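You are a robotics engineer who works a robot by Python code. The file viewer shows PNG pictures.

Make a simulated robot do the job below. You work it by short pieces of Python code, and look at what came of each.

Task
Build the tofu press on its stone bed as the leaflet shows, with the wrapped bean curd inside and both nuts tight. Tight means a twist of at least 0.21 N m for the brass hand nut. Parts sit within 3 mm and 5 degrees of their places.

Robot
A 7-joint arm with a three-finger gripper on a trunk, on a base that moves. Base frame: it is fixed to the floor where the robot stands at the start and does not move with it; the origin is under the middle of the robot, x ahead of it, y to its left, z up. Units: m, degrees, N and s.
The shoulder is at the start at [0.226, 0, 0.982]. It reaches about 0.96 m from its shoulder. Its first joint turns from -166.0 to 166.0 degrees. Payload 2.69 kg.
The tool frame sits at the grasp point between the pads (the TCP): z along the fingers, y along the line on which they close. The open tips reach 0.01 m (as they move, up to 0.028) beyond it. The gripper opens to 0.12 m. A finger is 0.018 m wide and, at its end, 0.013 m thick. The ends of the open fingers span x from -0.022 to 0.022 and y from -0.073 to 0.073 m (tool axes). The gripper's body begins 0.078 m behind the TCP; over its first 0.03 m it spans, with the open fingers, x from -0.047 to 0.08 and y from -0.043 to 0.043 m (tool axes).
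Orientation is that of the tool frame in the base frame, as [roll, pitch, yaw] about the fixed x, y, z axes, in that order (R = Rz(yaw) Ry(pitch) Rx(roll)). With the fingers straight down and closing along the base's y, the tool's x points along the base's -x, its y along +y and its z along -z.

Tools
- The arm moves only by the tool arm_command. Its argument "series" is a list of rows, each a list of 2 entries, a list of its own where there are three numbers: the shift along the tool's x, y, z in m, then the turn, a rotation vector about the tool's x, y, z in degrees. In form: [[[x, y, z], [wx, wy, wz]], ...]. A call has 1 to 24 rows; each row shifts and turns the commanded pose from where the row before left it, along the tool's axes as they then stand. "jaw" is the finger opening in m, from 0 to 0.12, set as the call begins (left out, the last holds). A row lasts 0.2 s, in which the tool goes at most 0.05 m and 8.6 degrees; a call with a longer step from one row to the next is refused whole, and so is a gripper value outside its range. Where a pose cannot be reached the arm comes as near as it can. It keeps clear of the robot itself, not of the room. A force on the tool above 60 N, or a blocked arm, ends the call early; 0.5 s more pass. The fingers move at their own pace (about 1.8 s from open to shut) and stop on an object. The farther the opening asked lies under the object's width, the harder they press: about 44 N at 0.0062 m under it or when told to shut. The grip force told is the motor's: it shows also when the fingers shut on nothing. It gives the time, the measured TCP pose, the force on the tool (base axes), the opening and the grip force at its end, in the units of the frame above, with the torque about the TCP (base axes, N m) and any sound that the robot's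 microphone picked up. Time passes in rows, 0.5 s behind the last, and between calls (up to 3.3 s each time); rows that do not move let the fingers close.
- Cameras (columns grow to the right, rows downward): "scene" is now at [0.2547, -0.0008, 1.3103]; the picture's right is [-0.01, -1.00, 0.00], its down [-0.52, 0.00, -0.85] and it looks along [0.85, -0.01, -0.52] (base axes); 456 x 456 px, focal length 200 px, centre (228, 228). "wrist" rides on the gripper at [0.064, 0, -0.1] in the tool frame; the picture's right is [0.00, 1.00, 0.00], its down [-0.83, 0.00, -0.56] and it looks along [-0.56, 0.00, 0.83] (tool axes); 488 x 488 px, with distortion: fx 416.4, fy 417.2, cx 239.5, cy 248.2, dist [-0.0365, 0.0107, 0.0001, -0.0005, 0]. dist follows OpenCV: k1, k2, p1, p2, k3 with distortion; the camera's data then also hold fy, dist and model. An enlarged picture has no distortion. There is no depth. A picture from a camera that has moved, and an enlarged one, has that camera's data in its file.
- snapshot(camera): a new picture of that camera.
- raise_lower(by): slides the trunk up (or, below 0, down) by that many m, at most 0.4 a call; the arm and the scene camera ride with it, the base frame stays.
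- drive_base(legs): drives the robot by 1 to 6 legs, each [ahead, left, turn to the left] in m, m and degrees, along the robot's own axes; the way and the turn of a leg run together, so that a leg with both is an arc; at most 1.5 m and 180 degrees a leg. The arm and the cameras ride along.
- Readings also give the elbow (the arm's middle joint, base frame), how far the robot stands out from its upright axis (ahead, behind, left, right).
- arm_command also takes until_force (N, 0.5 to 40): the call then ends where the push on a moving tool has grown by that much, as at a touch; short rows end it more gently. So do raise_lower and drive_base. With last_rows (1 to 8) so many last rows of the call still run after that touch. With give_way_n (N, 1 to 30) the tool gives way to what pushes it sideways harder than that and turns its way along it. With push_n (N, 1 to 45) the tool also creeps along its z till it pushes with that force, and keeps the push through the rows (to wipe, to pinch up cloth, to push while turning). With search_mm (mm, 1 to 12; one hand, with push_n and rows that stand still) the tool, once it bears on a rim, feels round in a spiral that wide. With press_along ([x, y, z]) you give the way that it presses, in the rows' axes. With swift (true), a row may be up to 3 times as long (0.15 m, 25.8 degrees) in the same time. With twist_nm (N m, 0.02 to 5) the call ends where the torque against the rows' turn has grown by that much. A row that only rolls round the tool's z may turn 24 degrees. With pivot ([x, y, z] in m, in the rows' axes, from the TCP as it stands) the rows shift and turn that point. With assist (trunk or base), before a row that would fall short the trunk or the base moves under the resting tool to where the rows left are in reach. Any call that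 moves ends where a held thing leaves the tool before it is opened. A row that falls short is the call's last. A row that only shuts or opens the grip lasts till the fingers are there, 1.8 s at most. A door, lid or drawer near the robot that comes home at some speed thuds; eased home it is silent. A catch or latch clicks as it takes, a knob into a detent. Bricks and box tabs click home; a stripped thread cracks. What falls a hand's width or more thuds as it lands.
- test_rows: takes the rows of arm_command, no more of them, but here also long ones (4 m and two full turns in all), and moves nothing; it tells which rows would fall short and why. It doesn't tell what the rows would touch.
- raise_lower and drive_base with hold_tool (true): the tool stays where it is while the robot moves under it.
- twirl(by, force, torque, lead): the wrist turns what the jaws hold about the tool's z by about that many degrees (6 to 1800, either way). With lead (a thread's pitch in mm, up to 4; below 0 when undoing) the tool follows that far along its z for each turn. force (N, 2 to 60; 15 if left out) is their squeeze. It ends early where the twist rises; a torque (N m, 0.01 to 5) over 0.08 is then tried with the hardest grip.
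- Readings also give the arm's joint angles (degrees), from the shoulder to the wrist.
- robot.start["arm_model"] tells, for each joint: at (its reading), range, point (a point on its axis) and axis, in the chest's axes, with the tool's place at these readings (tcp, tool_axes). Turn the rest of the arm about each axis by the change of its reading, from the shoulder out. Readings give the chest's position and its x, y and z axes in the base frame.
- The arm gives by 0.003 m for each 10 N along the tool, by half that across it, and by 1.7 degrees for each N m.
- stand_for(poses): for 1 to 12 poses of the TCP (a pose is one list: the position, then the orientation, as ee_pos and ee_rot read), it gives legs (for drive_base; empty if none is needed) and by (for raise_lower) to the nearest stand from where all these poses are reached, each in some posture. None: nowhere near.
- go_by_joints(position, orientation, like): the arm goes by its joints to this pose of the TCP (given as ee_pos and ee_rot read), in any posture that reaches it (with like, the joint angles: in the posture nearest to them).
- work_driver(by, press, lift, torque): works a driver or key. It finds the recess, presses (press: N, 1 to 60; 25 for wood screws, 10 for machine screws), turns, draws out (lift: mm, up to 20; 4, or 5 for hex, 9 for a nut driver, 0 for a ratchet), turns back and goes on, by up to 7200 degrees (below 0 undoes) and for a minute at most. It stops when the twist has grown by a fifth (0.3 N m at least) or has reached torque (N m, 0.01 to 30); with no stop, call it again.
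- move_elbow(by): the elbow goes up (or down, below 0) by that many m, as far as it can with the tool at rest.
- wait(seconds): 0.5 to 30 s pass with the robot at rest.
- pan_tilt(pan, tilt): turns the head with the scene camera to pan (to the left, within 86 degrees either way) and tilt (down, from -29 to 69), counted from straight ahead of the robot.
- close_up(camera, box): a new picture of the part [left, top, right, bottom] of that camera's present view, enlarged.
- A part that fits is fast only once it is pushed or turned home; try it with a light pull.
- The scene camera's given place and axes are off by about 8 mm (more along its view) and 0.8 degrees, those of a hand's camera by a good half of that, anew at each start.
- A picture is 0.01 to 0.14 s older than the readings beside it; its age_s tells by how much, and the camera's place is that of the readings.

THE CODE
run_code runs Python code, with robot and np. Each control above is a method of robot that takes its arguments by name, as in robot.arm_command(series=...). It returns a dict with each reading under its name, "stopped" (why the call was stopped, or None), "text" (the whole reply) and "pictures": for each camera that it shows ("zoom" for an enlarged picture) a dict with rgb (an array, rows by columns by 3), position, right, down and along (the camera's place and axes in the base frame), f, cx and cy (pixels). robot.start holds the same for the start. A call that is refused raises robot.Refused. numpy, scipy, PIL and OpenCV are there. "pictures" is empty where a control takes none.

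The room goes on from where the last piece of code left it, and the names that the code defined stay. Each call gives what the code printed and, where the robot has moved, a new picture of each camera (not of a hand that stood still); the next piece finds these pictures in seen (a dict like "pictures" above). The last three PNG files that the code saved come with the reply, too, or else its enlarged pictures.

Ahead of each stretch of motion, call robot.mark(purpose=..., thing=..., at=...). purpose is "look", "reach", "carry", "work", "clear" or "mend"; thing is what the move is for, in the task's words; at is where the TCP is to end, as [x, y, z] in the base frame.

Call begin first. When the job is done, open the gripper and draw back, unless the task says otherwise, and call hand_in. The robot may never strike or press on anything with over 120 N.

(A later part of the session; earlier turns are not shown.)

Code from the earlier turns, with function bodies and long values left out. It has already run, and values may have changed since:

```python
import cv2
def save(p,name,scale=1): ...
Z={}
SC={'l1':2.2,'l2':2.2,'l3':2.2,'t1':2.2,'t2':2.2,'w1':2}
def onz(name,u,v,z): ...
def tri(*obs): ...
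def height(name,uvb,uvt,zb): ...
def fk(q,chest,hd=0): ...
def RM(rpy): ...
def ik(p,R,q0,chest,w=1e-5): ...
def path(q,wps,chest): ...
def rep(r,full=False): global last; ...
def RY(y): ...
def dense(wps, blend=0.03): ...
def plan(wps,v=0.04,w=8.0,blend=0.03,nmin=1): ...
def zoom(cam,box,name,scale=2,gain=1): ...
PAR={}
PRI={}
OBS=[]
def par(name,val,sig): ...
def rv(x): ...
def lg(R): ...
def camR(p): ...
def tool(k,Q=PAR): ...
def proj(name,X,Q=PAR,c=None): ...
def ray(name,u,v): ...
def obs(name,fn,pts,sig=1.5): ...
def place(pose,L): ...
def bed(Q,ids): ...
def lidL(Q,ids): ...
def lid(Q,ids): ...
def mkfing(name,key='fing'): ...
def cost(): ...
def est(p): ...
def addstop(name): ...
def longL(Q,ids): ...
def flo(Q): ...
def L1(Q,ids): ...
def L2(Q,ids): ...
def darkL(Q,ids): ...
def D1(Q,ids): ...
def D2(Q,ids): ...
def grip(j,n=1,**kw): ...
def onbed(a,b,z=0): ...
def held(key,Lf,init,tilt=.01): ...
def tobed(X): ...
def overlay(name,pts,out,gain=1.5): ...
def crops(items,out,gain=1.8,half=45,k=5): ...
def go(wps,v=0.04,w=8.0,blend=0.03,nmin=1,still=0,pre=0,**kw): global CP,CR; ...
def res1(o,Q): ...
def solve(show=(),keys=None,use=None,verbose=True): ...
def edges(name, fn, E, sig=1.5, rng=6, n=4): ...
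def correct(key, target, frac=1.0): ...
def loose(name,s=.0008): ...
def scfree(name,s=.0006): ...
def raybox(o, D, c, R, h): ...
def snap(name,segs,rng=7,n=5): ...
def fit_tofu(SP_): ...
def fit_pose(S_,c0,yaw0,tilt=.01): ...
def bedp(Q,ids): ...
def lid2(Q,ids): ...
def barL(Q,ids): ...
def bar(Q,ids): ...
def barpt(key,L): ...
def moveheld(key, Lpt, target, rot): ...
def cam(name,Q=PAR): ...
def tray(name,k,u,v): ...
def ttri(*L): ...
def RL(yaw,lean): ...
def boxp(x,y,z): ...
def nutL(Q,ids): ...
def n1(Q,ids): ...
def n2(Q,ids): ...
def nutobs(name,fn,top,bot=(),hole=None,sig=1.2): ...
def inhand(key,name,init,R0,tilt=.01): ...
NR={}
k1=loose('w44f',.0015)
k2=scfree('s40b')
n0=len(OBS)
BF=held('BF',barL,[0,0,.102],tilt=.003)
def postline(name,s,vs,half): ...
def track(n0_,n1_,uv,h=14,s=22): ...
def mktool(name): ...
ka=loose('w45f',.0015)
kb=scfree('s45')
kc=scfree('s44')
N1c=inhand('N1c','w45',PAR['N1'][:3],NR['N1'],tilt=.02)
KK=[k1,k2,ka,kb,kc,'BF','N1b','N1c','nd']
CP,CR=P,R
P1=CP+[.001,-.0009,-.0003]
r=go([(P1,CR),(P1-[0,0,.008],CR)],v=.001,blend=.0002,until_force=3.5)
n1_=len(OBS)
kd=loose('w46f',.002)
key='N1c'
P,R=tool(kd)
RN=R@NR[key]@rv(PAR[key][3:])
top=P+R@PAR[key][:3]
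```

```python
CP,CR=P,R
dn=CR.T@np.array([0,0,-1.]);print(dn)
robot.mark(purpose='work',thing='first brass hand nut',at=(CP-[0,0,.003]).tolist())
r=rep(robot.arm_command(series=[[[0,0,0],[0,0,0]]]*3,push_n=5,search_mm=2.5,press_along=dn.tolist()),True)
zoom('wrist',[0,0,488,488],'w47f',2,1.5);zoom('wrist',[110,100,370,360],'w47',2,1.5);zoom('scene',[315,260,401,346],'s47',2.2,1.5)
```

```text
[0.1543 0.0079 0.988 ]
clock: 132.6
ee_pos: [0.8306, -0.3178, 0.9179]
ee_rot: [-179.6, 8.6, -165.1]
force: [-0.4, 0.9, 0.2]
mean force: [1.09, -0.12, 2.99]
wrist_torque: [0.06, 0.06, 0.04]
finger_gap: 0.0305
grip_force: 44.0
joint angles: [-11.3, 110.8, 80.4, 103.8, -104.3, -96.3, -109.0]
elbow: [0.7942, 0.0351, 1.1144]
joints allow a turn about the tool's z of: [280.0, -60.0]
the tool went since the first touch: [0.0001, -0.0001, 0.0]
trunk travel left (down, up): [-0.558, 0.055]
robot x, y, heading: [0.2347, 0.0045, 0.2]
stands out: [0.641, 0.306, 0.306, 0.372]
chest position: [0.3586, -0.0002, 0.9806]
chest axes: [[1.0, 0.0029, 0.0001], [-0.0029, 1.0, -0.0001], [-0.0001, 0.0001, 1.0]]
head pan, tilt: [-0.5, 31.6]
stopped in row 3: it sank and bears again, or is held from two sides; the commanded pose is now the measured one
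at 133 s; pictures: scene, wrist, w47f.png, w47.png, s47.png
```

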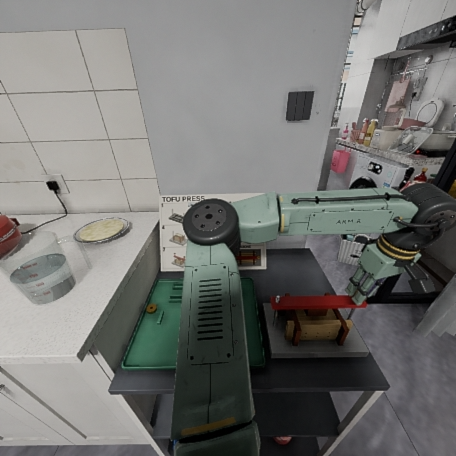

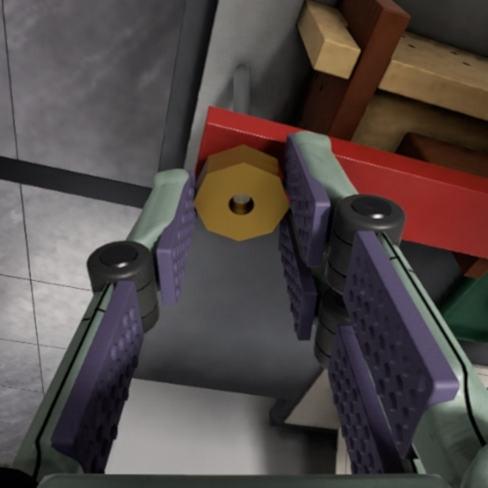

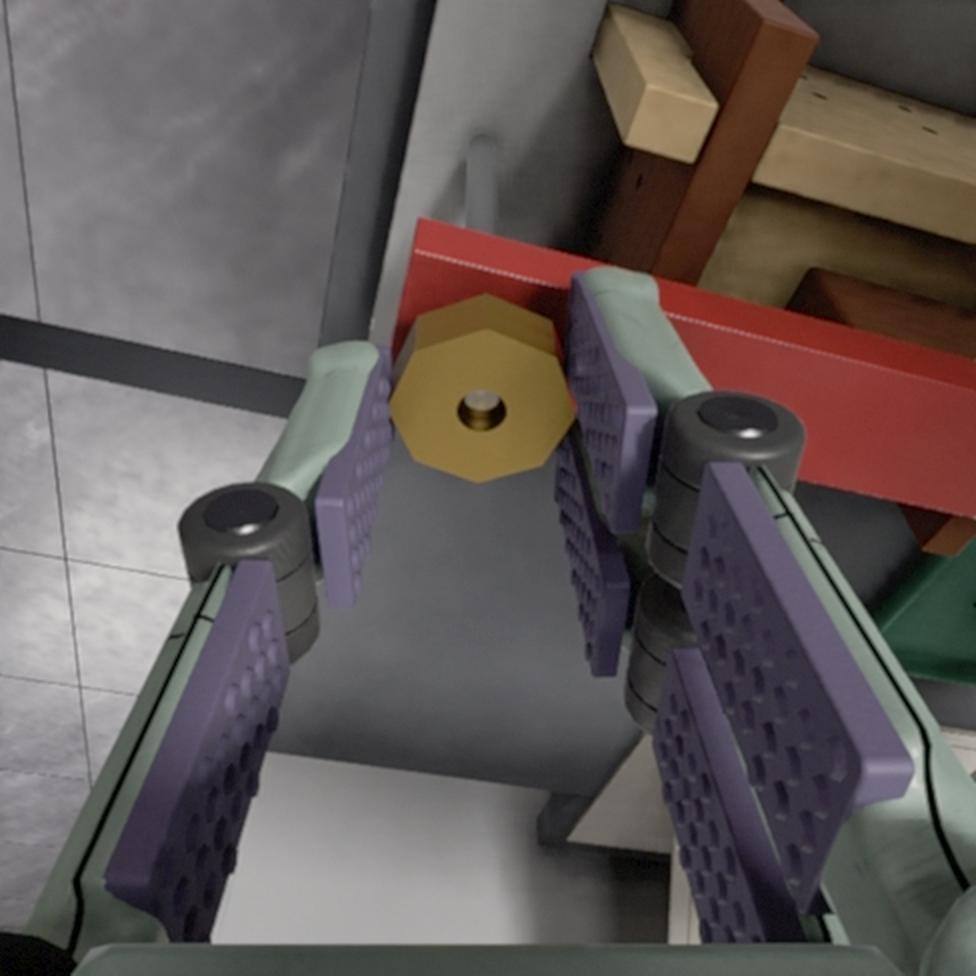

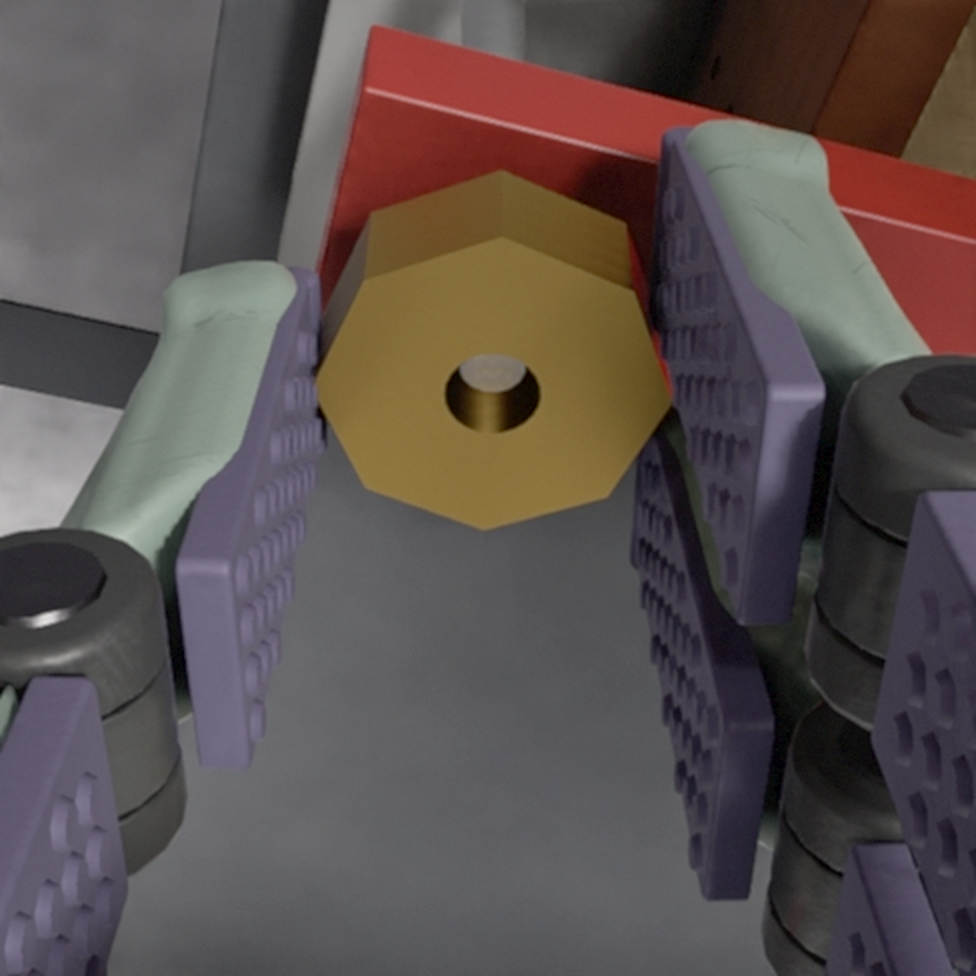

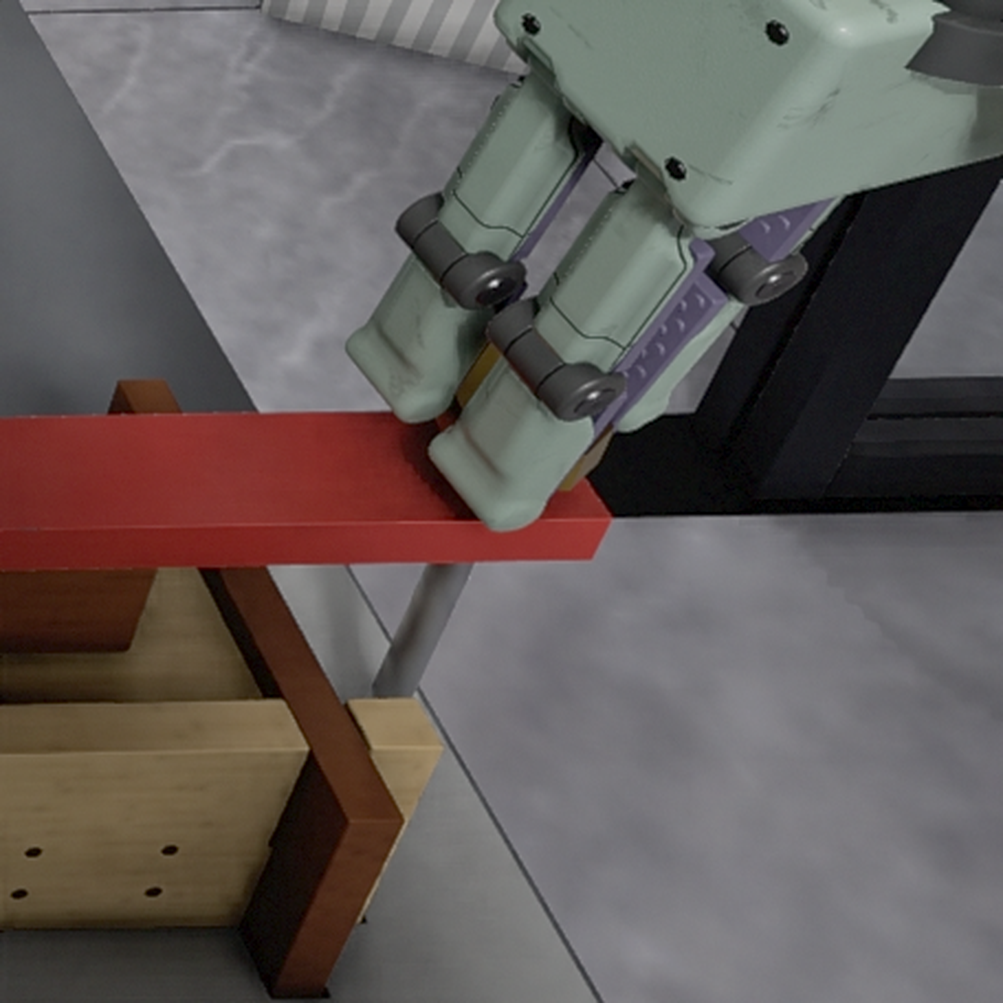

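```python
n1_=len(OBS);kd=loose('w47f',.002);PRI[kd][1][3:]=.002
obs('w47f',bedp,[(OBS[n0][2][i],uv) for i,uv in ((1,(622,144)),(2,(718,107)),(3,(695,164)),(5,(819,39)),(6,(777,124)),(7,(751,182)),(8,(953,555)))])
obs('w47',BF,[(('t',-1,-1),(365,89)),(('b',-1,-1),(373,25))],2.5)
obs('w47',bedp,[((0,-.102,.1192),(493,366))],3)
obs('s47',mktool('w47'),[((.017,.0423,-.092),(675,169)),((-.017,.0423,-.092),(531,24)),((.017,.0423,-.128),(777,32))],2)
solve(keys=[kd],use=OBS[n1_:])
P,R=tool(kd);top=P+R@PAR['N1c'][:3];print(P,'top',tobed(top))
CP,CR=P,R
G=onbed(0,-.102,tobed(top)[2]-.007+.0277);R1=RY(193.5)
r=go([(G,R1)],pre=1,jaw=.042,w=3,v=.003)
zoom('wrist',[0,0,488,488],'w48f',2,1.5);zoom('wrist',[110,100,370,360],'w48',2,1.5);zoom('scene',[315,260,401,346],'s48',2.2,1.5)
```

```text
w47f/bedp 0.9(1.4@2); w47/BF 1.0(1.2@1); w47/bedp 1.3(1.5@0); s47/toolp 0.5(0.7@0)
[ 0.8299 -0.3178  0.9195] top [ 0.0012 -0.1013  0.1219]
t 134.5 pos [0.8343, -0.3166, 0.9162] rot [-179.9, -0.3, -166.5] F [0.4, 0.4, 0.5] T [0.01, 0.01, -0.02] gap 0.0423 0.0 elb [0.7989, 0.0393, 1.0931] q [-11.8, 106.8, 79.0, 99.1, -108.7, -97.5, -103.4]  
rows 6 err mm [ 0.9861  0.0169 -0.3481] deg [-0.1673  0.2684  0.0003] chest [0.3586, -0.0002, 0.9806]
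{"joints allow a turn about the tool's z of": [270.0, -70.0]}
at 134 s; pictures: scene, wrist, w48f.png, w48.png, s48.png
```

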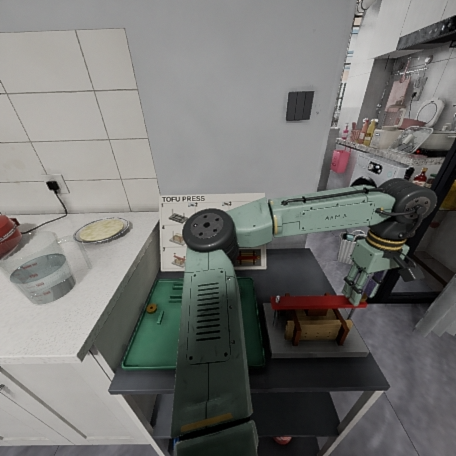

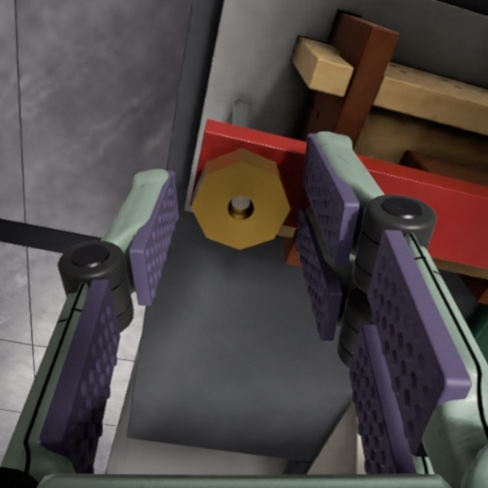

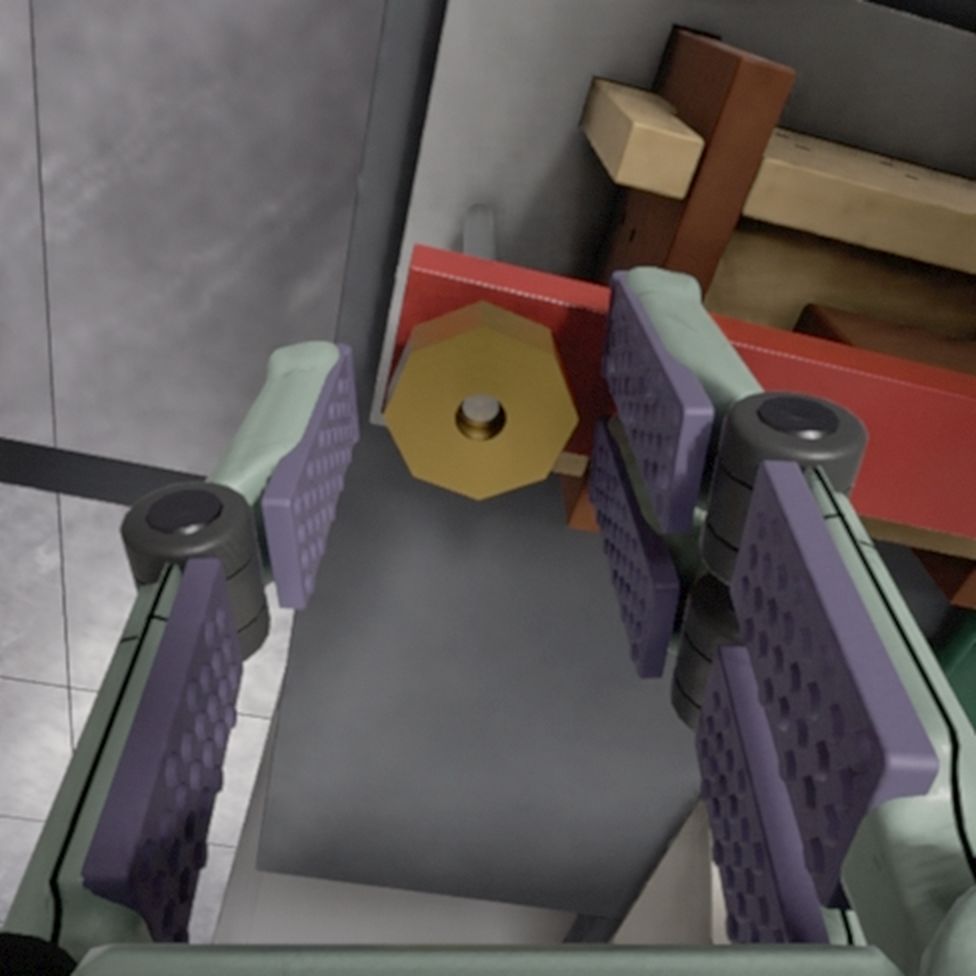

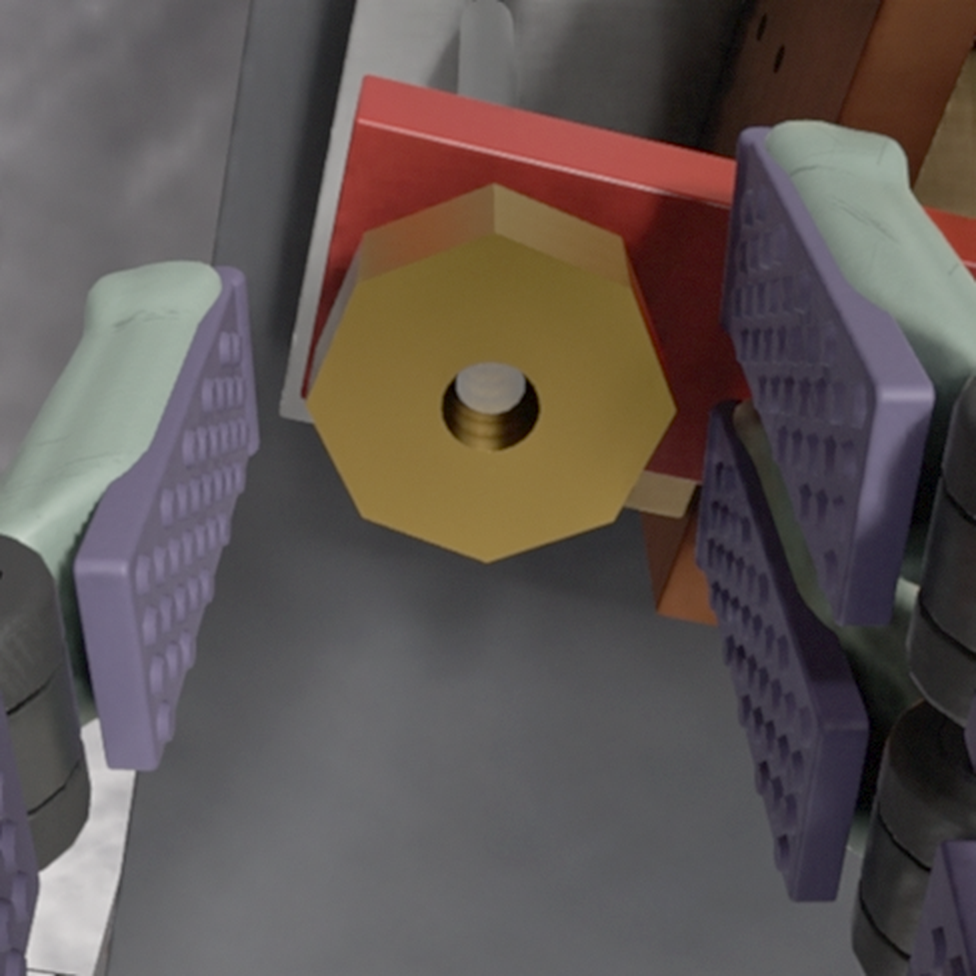

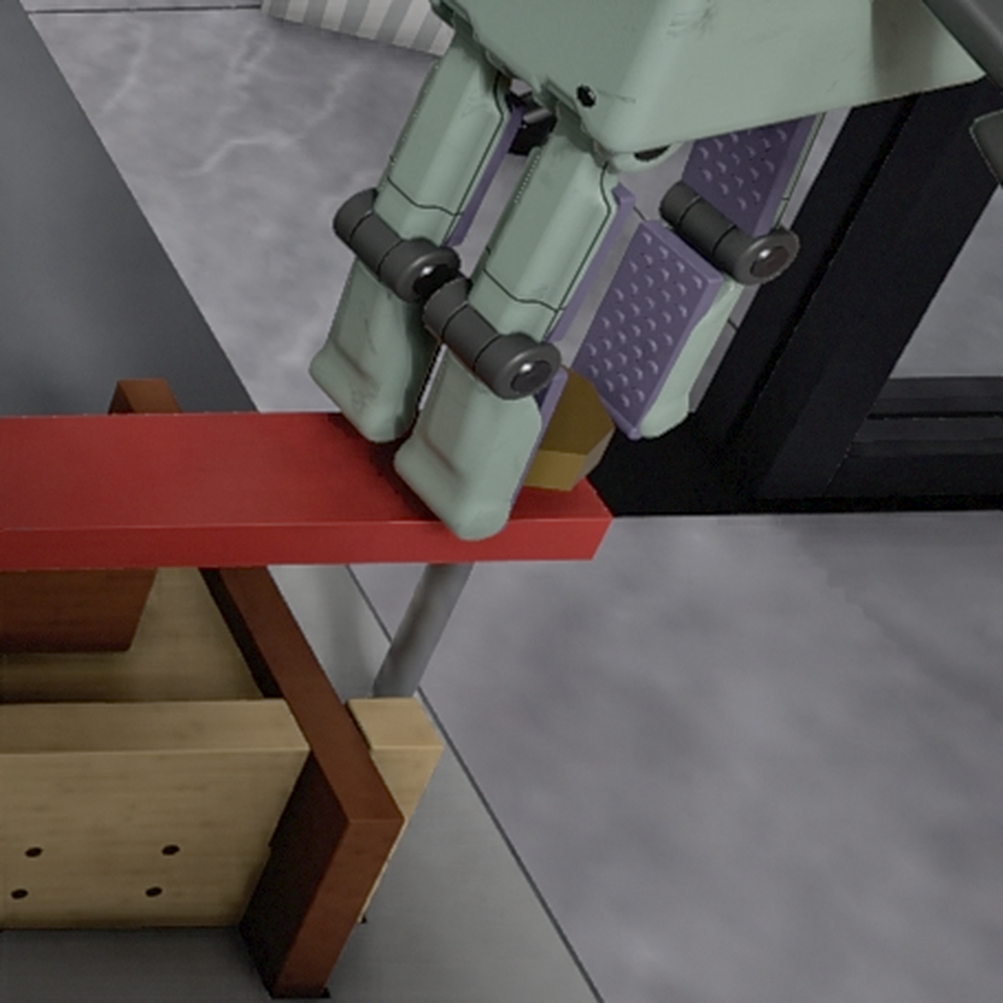

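```python
def nutfit(name,top,bot,hole,post=None,key=None):
    key=key or 'N_'+name;k=addstop(name);P,R=tool(k)
    fn=inhand(key,name,[0,0,.021],R.T,tilt=.004)
    o,d=ray(name,*top[0]);o2,d2=ray(name,*hole);z=(P+R@[0,0,.021])[2];v=onz(name,*top[0],z)-onz(name,*hole,z)
    PAR[key][5]=PRI[key][0][5]=np.arctan2(v[1],v[0])%(np.pi/4)
    nutobs(name,fn,top,bot,hole);solve([key],keys=[key],use=OBS[-1:])
    c=PAR[key][:3];print('nut top in tool',c*1e3,'angle',np.degrees(PAR[key][5]))
    if post is not None:
        o,d=ray(name,*post);C=P+R@c;t=np.dot((C-o)[:2],d[:2])/np.dot(d[:2],d[:2]);print('nut top over post tip mm',(C-(o+t*d))*1e3)
    return c
c=nutfit('w48',[(494,234),(629,288),(677,409),(616,521),(487,563),(360,517),(305,402),(358,285)],[(494,182),(622,236),(365,232)],(490.5,406),(490.5,384))
def nutz(name,s,uv):
    # height of a nut corner seen in the scene picture
    zs=np.linspace(.095,.13,351);e=[abs(np.linalg.norm(tobed(onz(name,*uv,PAR['bed'][2]+z))[:2]-[0,s*.102])-.0164) for z in zs];return zs[np.argmin(e)]
print(nutz('s48',-1,(570,490)),nutz('s48',-1,(587,457)))
```

```text
w48/N_w48 1.2(2.5@5)
N_w48 [-0.0005  0.0006  0.0197  0.0016 -0.0006  0.2298] 
   +- [0.0001 0.     0.0003 0.0035 0.0035 0.0027]
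nut top in tool [-0.4745  0.6355 19.6814] angle 13.163907621144995
nut top over post tip mm [-0.0031  0.0118  4.5123]
0.09670000000000001 0.1078
at 134 s; pictures: none, as the robot has not moved
```

```python
robot.mark(purpose='work',thing='first brass hand nut',at=(CP-[0,0,.008]).tolist())
r=rep(robot.twirl(by=720,force=15,torque=0.07,lead=1.25),True)
CP=np.array(r['ee_pos']);CR=RM(r['ee_rot'])
zoom('wrist',[110,100,370,360],'w49',2,1.5);zoom('scene',[315,260,401,346],'s49',2.2,1.5)
```

```text
clock: 162.1
ee_pos: [0.8324, -0.3167, 0.9155]
ee_rot: [-179.4, 0.0, 13.1]
force: [-1.2, -0.1, 0.1]
mean force: [-0.22, -0.25, 0.28]
wrist_torque: [-0.01, 0.0, 0.01]
finger_gap: 0.0449
grip_force: 0.0
joint angles: [-6.2, 90.8, 65.0, 98.8, -95.2, -115.1, 73.1]
elbow: [0.8198, 0.0086, 0.9929]
trunk travel left (down, up): [-0.558, 0.055]
robot x, y, heading: [0.2345, 0.0046, 0.2]
stands out: [0.687, 0.306, 0.306, 0.367]
chest position: [0.3584, 0.0013, 0.9772]
chest axes: [[1.0, 0.0029, 0.0003], [-0.0029, 1.0, 0.0], [-0.0003, 0.0, 1.0]]
head pan, tilt: [-0.5, 31.6]
fingers rolled: 720.0
strokes: 5
at 162 s; pictures: scene, wrist, w49.png, s49.png
```

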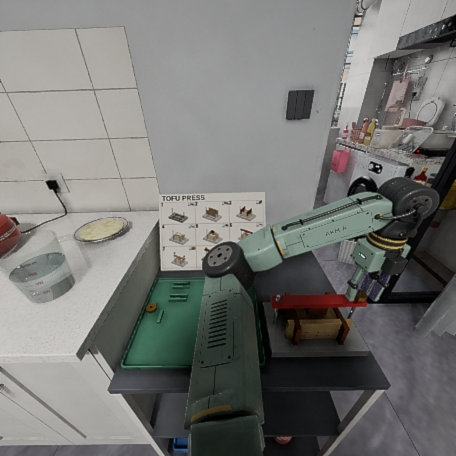

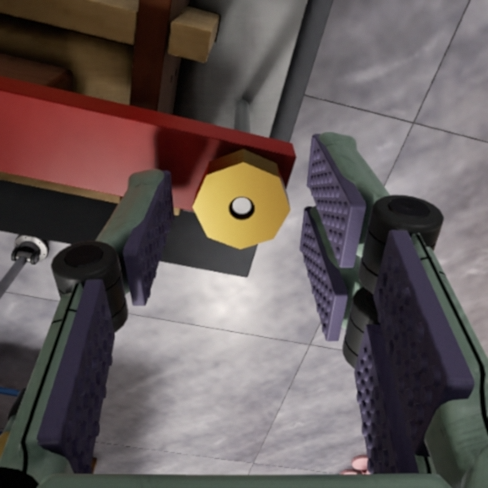

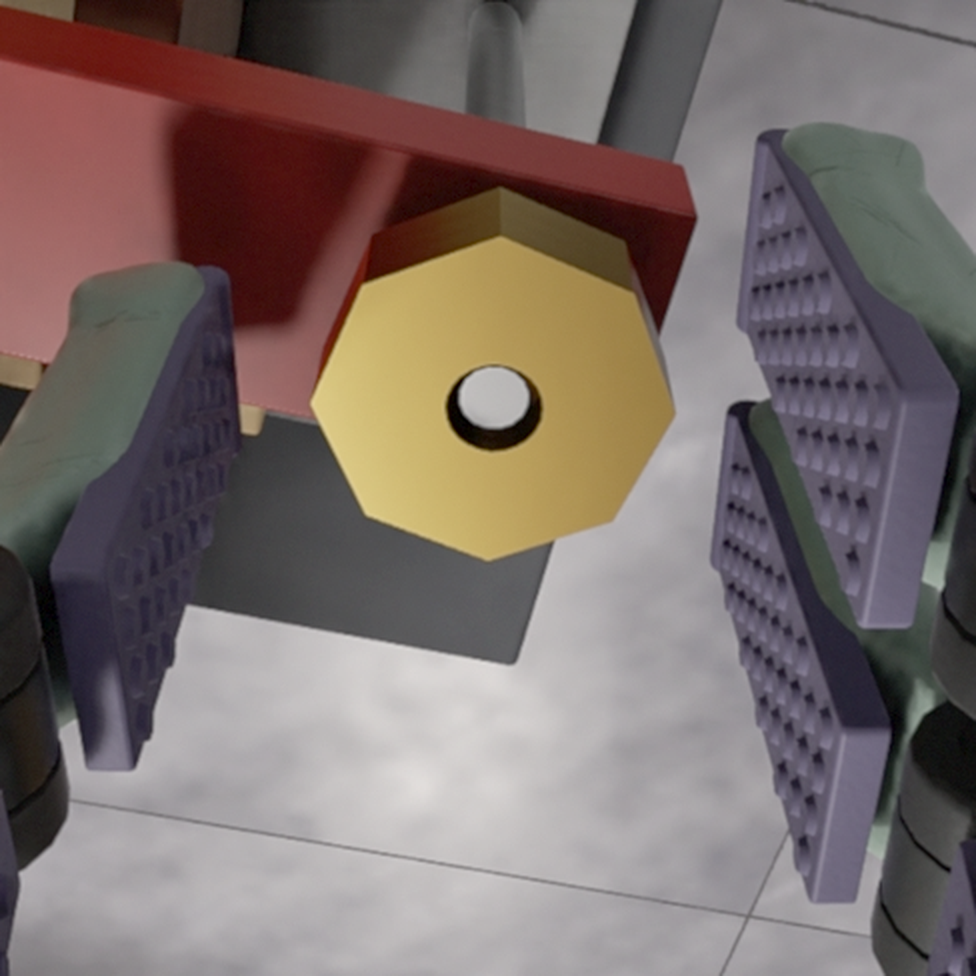

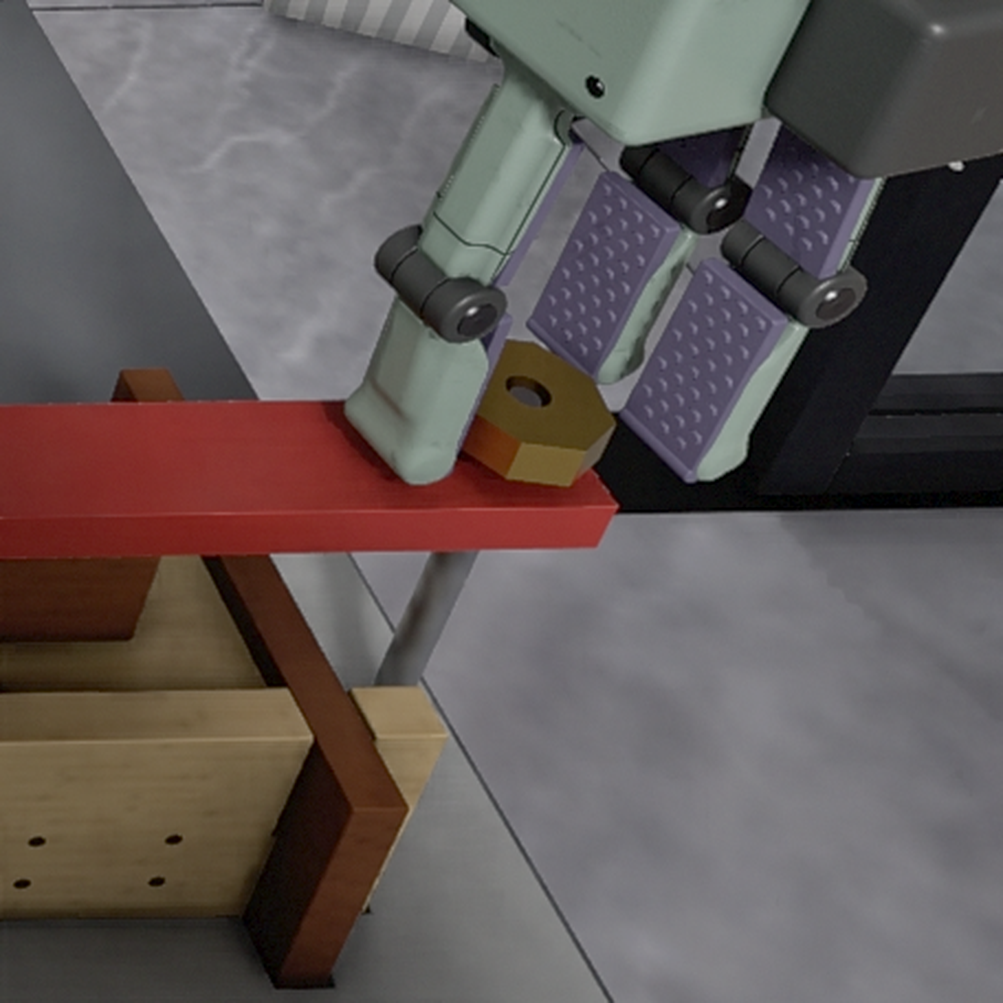

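```python
c=nutfit('w49',[(500,236),(634,290),(678,411),(615,520),(488,561),(364,515),(310,402),(365,284)],[(501,185),(626,239),(373,235)],(494.5,407),(494.5,397.5))
ks=scfree('s49',.002);n1_=len(OBS)
obs('s49',bedp,[((-.0575,-.0632,.064),(409,807)),((-.0575,-.0513,.064),(351,809)),((-.0417,-.0796,.064),(447,734)),((.0575,-.0519,.064),(122,370))])
obs('s49',BF,[(('t',-1,-1),(619,506)),(('b',-1,-1),(599,546))])
par('NR1',[0,-.102,.121,.22],[.0003,.0003,.01,.1])
def NR1(Q,ids): return place(Q['bed'],place(Q['NR1'],nutL(Q,ids)))
nutobs('s49',NR1,[(521,444),(584,451),(617,424),(594,377),(535,342)],[(507,479),(569,487)],(528,391))
solve(['NR1',ks],keys=[ks,'NR1'],use=OBS[n1_:])
P,R=tool(addstop('w49'));C=P+R@c
print('bar corner below nut top',[ (z,(rv([0,0,-PAR['bed'][3]])@(onz('w49',697,218,C[2]-z)-C))[:2]) for z in (.016,.018,.020)])
```

```text
w49/N_w49 1.1(2.4@10)
N_w49 [-0.0013  0.001   0.0211  0.0004  0.003   0.2136] 
   +- [0.0001 0.     0.0003 0.0035 0.0036 0.0027]
nut top in tool [-1.2649  0.9826 21.121 ] angle 12.240921659165108
nut top over post tip mm [ 0.0018 -0.0075  1.9441]
s49/bedp 0.5(0.9@2); s49/BF 0.7(0.9@0); s49/NR1 1.0(2.4@1)
NR1 [ 0.0001 -0.102   0.1215  0.1966] 
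   +- [0.0002 0.0002 0.0004 0.0064]
sc61 [-0.0006  0.0007 -0.0032] 
   +- [0.0007 0.0006 0.0009]
bar corner below nut top [(0.016, array([ 0.0155, -0.0158])), (0.018, array([ 0.0148, -0.0162])), (0.02, array([ 0.0141, -0.0167]))]
at 162 s; pictures: none, as the robot has not moved
```

```python
r=rep(robot.twirl(by=1800,force=15,torque=0.07,lead=1.25),True)
CP=np.array(r['ee_pos']);CR=RM(r['ee_rot'])
zoom('wrist',[110,100,370,360],'w50',2,1.5);zoom('scene',[315,260,401,346],'s50',2.2,1.5);zoom('scene',[266,265,376,375],'s50b',2.2,1.5)
```

```text
clock: 225.9
ee_pos: [0.8347, -0.3158, 0.9079]
ee_rot: [-178.9, 0.7, -57.6]
force: [-0.8, 0.7, 0.0]
mean force: [-0.33, -0.19, 0.22]
wrist_torque: [0.03, 0.01, 0.02]
finger_gap: 0.0449
grip_force: 0.0
joint angles: [-5.9, 90.9, 65.5, 98.9, -94.5, -115.2, 143.5]
elbow: [0.8204, 0.0088, 0.9944]
trunk travel left (down, up): [-0.555, 0.058]
robot x, y, heading: [0.2346, 0.0046, 0.2]
stands out: [0.664, 0.306, 0.306, 0.402]
chest position: [0.3603, 0.0012, 0.9727]
chest axes: [[1.0, 0.003, -0.0001], [-0.003, 1.0, 0.0], [0.0001, 0.0, 1.0]]
head pan, tilt: [-0.5, 31.6]
fingers rolled: 1510.0
strokes: 9
at 226 s; pictures: scene, wrist, w50.png, s50.png, s50b.png
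```

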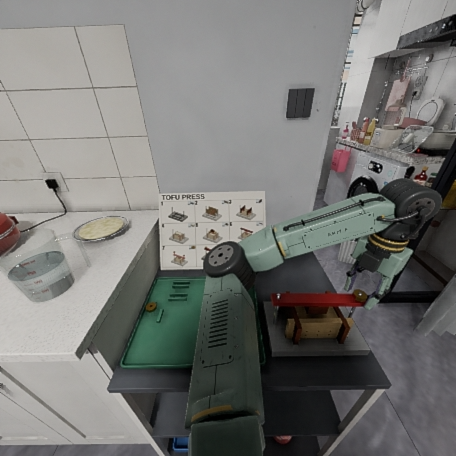

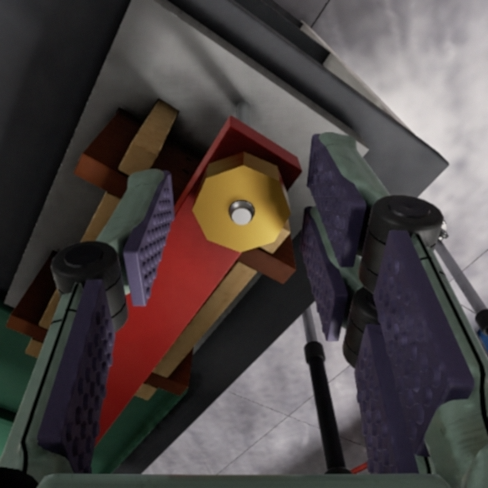

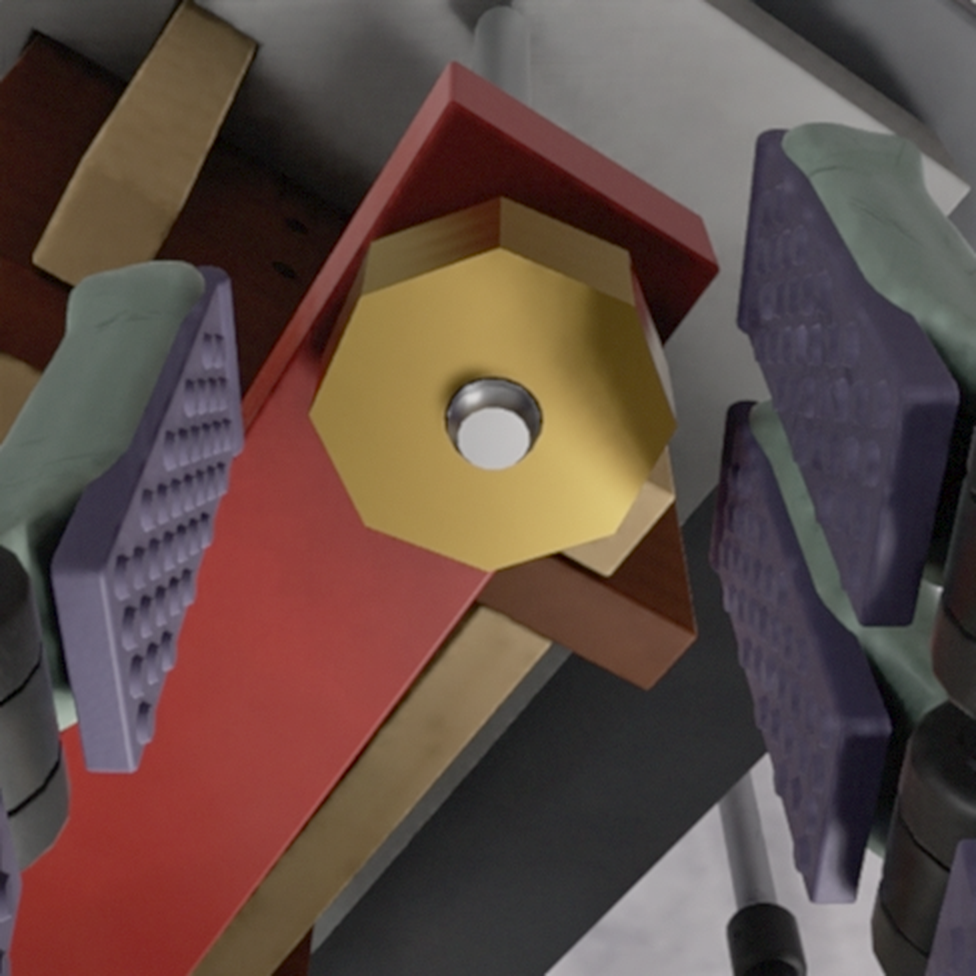

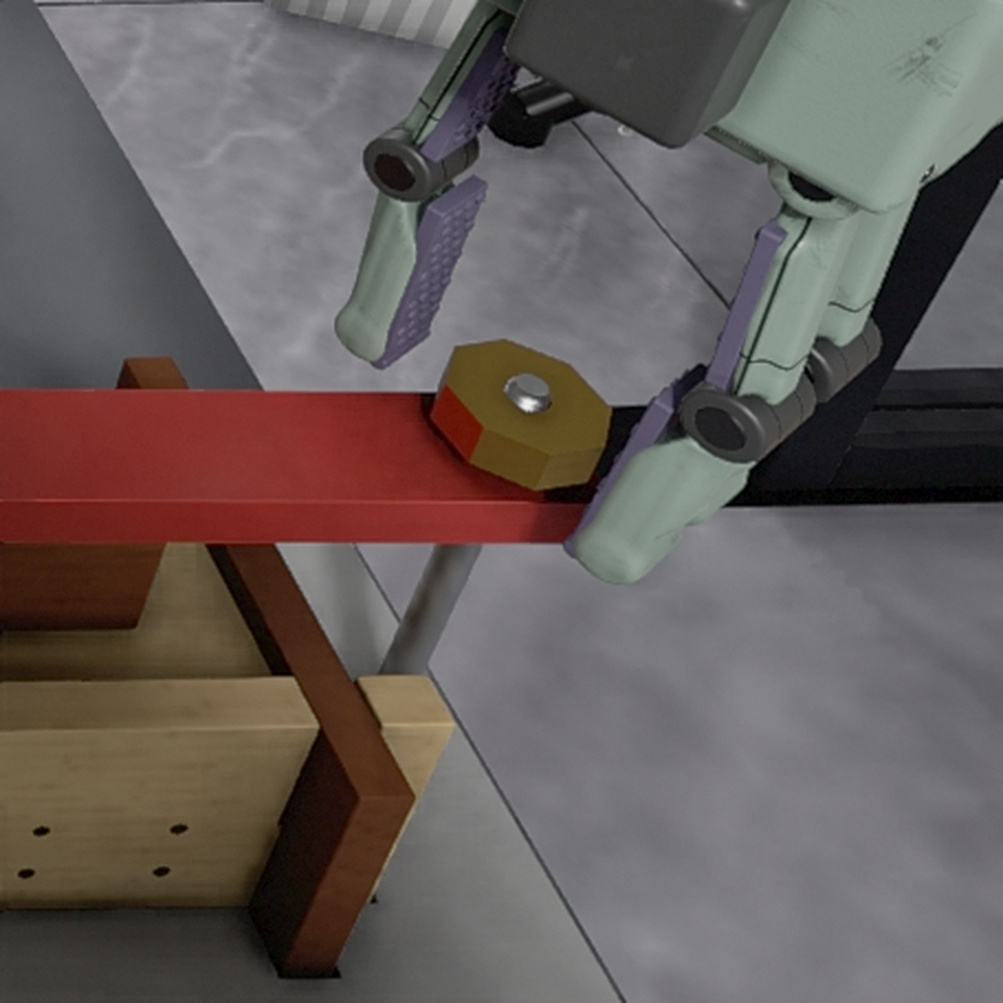

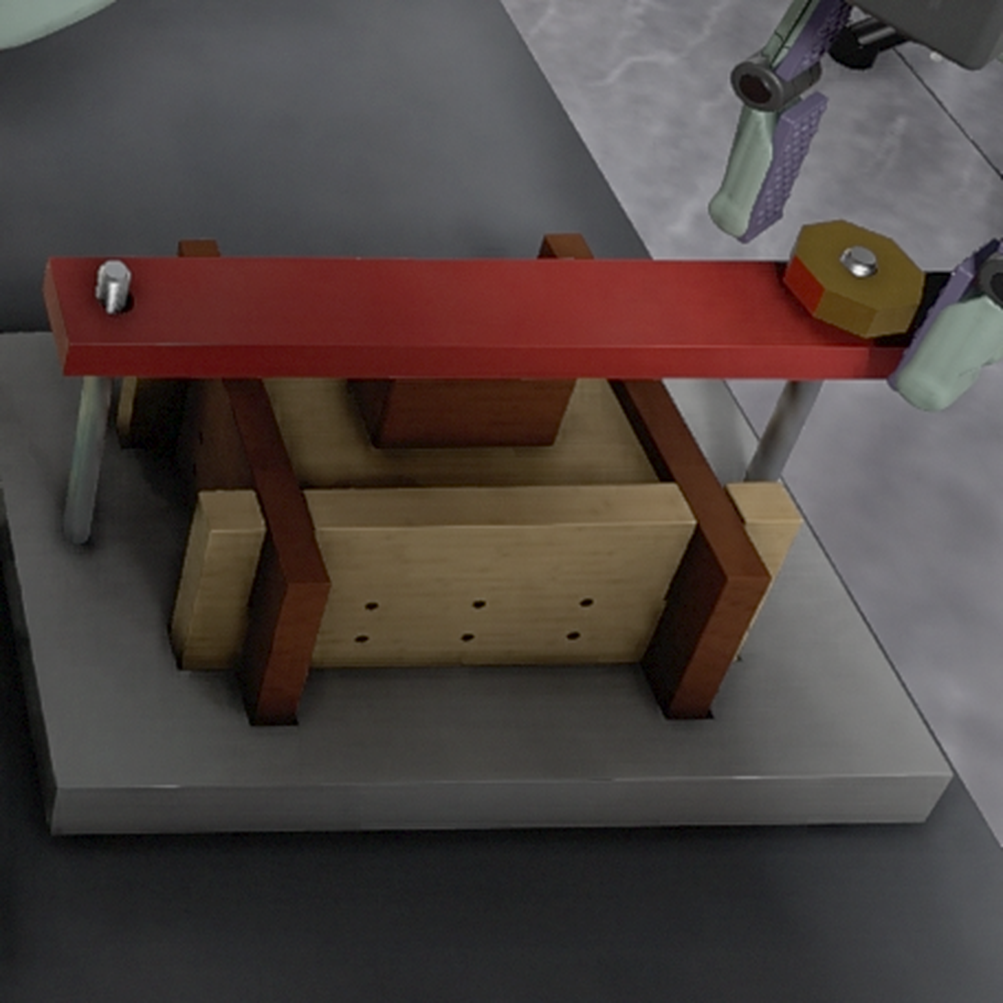

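```python
c=nutfit('w50',[(500,248),(634,303),(677,425),(614,533),(487,573),(363,527),(309,414),(363,295)],[(501,196),(627,251),(372,243)],(493.5,420),(493.5,438))
ks=scfree('s50',.002);n1_=len(OBS)
obs('s50b',bed,[(('c',-1,1),(55,789)),(('c',-1,-1),(954,774)),(('s',-1,1,1),(251,727)),(('s',-1,1,-1),(298,726)),(('s',-1,-1,-1),(667,719)),(('s',-1,-1,1),(715,718)),(('p',1),(115,270)),(('p',-1),(863,256))])
obs('s50',bed,[(('p',-1),(532,386))])
BG=held('BG',barL,[0,0,.104],tilt=.003);PRI['BG'][1][:2]=.0005;PRI['BG'][1][3]=.1;PRI['BG'][1][5]=.004
obs('s50b',BG,[(('t',1,1),(49,257)),(('t',-1,1),(68,345)),(('b',-1,1),(63,376))])
solve(keys=[ks,'BG'],use=OBS[n1_:],verbose=False);PAR['BG'][2:4]=[.1042,.04]
edges('s50b',BG,[(('t',1,1),('t',1,-1),(250,258),(770,261)),(('b',-1,1),('b',-1,-1),(300,377),(870,379))],rng=5)
par('NR2',[0,-.102,.116,np.radians(32)],[.0003,.0003,.01,.1])
def NR2(Q,ids): return place(Q['bed'],place(Q['NR2'],nutL(Q,ids)))
nutobs('s50',NR2,[(453,348),(503,339),(572,365),(613,409),(604,447),(551,456),(484,428),(444,383)],[(536,490),(469,462),(588,481)])
solve(['BG','NR2',ks],keys=[ks,'BG','NR2'],use=OBS[n1_:])
print(barpt('BG',[[0,.102,0],[0,-.102,0],[0,-.086,0]]))
zoom('scene',[338,278,378,318],'s50z',2.2,2)
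```

```text
w50/N_w50 0.8(1.8@1)
N_w50 [-0.0018  0.0009  0.0198  0.0061 -0.0002  0.549 ] 
   +- [0.0001 0.     0.0003 0.0041 0.0034 0.0026]
nut top in tool [-1.788   0.8809 19.7753] angle 31.453052658975064
nut top over post tip mm [ 0.0364  0.0229 -3.1062]
  edge ('t', 1, 1) ('t', 1, -1) [0.75, 1.75, 0.25, 0.5]
  edge ('b', -1, 1) ('b', -1, -1) [2.5, 2.0, 0.5, 0.75]
s50b/bed 0.9(2.6@0); s50/bed 0.1(0.2@0); s50b/BG 0.5(1.1@0); s50b/e_BG 0.5(0.8@2); s50/NR2 1.4(2.6@10)
BG [-0.0003 -0.001   0.1038  0.0378 -0.0001  0.0013] 
   +- [0.0005 0.0004 0.0007 0.0054 0.003  0.0039]
NR2 [ 0.0002 -0.1021  0.1162  0.5437] 
   +- [0.0002 0.0002 0.0004 0.0056]
sc62 [ 0.0003  0.0002 -0.0082] 
   +- [0.0004 0.0003 0.0006]
[[-0.0004  0.1009  0.1077]
 [-0.0002 -0.1029  0.1   ]
 [-0.0002 -0.0869  0.1006]]
at 226 s; pictures: s50z.png
```

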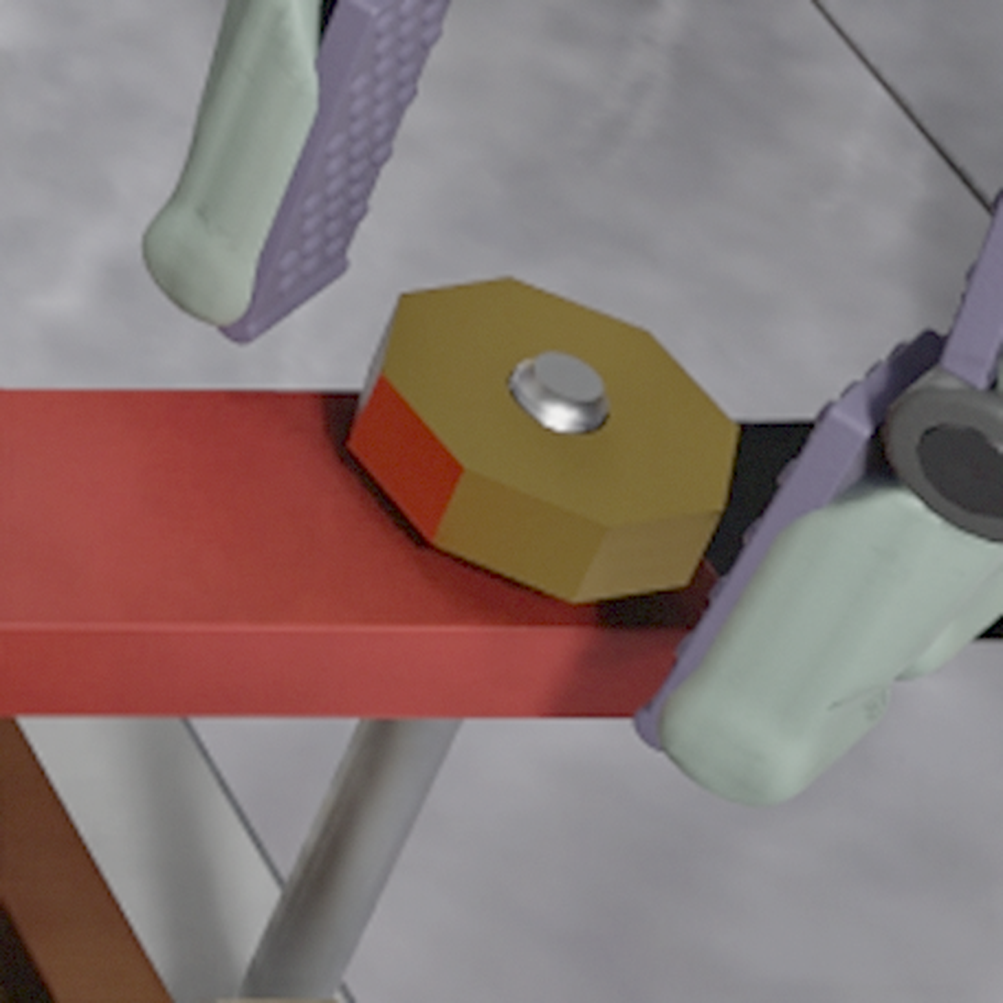

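```python
robot.mark(purpose='mend',thing='first brass hand nut',at=(CP+[0,0,.0025]).tolist())
r=rep(robot.twirl(by=-720,force=15,torque=0.07,lead=-1.25),True)
CP=np.array(r['ee_pos']);CR=RM(r['ee_rot'])
zoom('wrist',[110,100,370,360],'w51',2,1.5);zoom('scene',[266,265,376,375],'s51b',2.2,1.5)
```

```text
clock: 253.6
ee_pos: [0.8315, -0.3175, 0.9122]
ee_rot: [178.9, -0.6, 123.0]
force: [0.5, -1.2, -0.4]
mean force: [-0.31, -0.04, -2.13]
wrist_torque: [0.0, 0.0, 0.02]
finger_gap: 0.0449
grip_force: 0.1
joint angles: [-5.9, 92.9, 65.5, 98.2, -96.3, -114.9, -36.9]
elbow: [0.8218, 0.0082, 0.999]
trunk travel left (down, up): [-0.547, 0.066]
robot x, y, heading: [0.2346, 0.0046, 0.2]
stands out: [0.663, 0.306, 0.306, 0.371]
chest position: [0.3595, 0.0022, 0.9661]
chest axes: [[1.0, 0.003, 0.0], [-0.003, 1.0, 0.0], [0.0, 0.0, 1.0]]
head pan, tilt: [-0.5, 31.6]
fingers rolled: -720.0
strokes: 5
at 254 s; pictures: scene, wrist, w51.png, s51b.png
```

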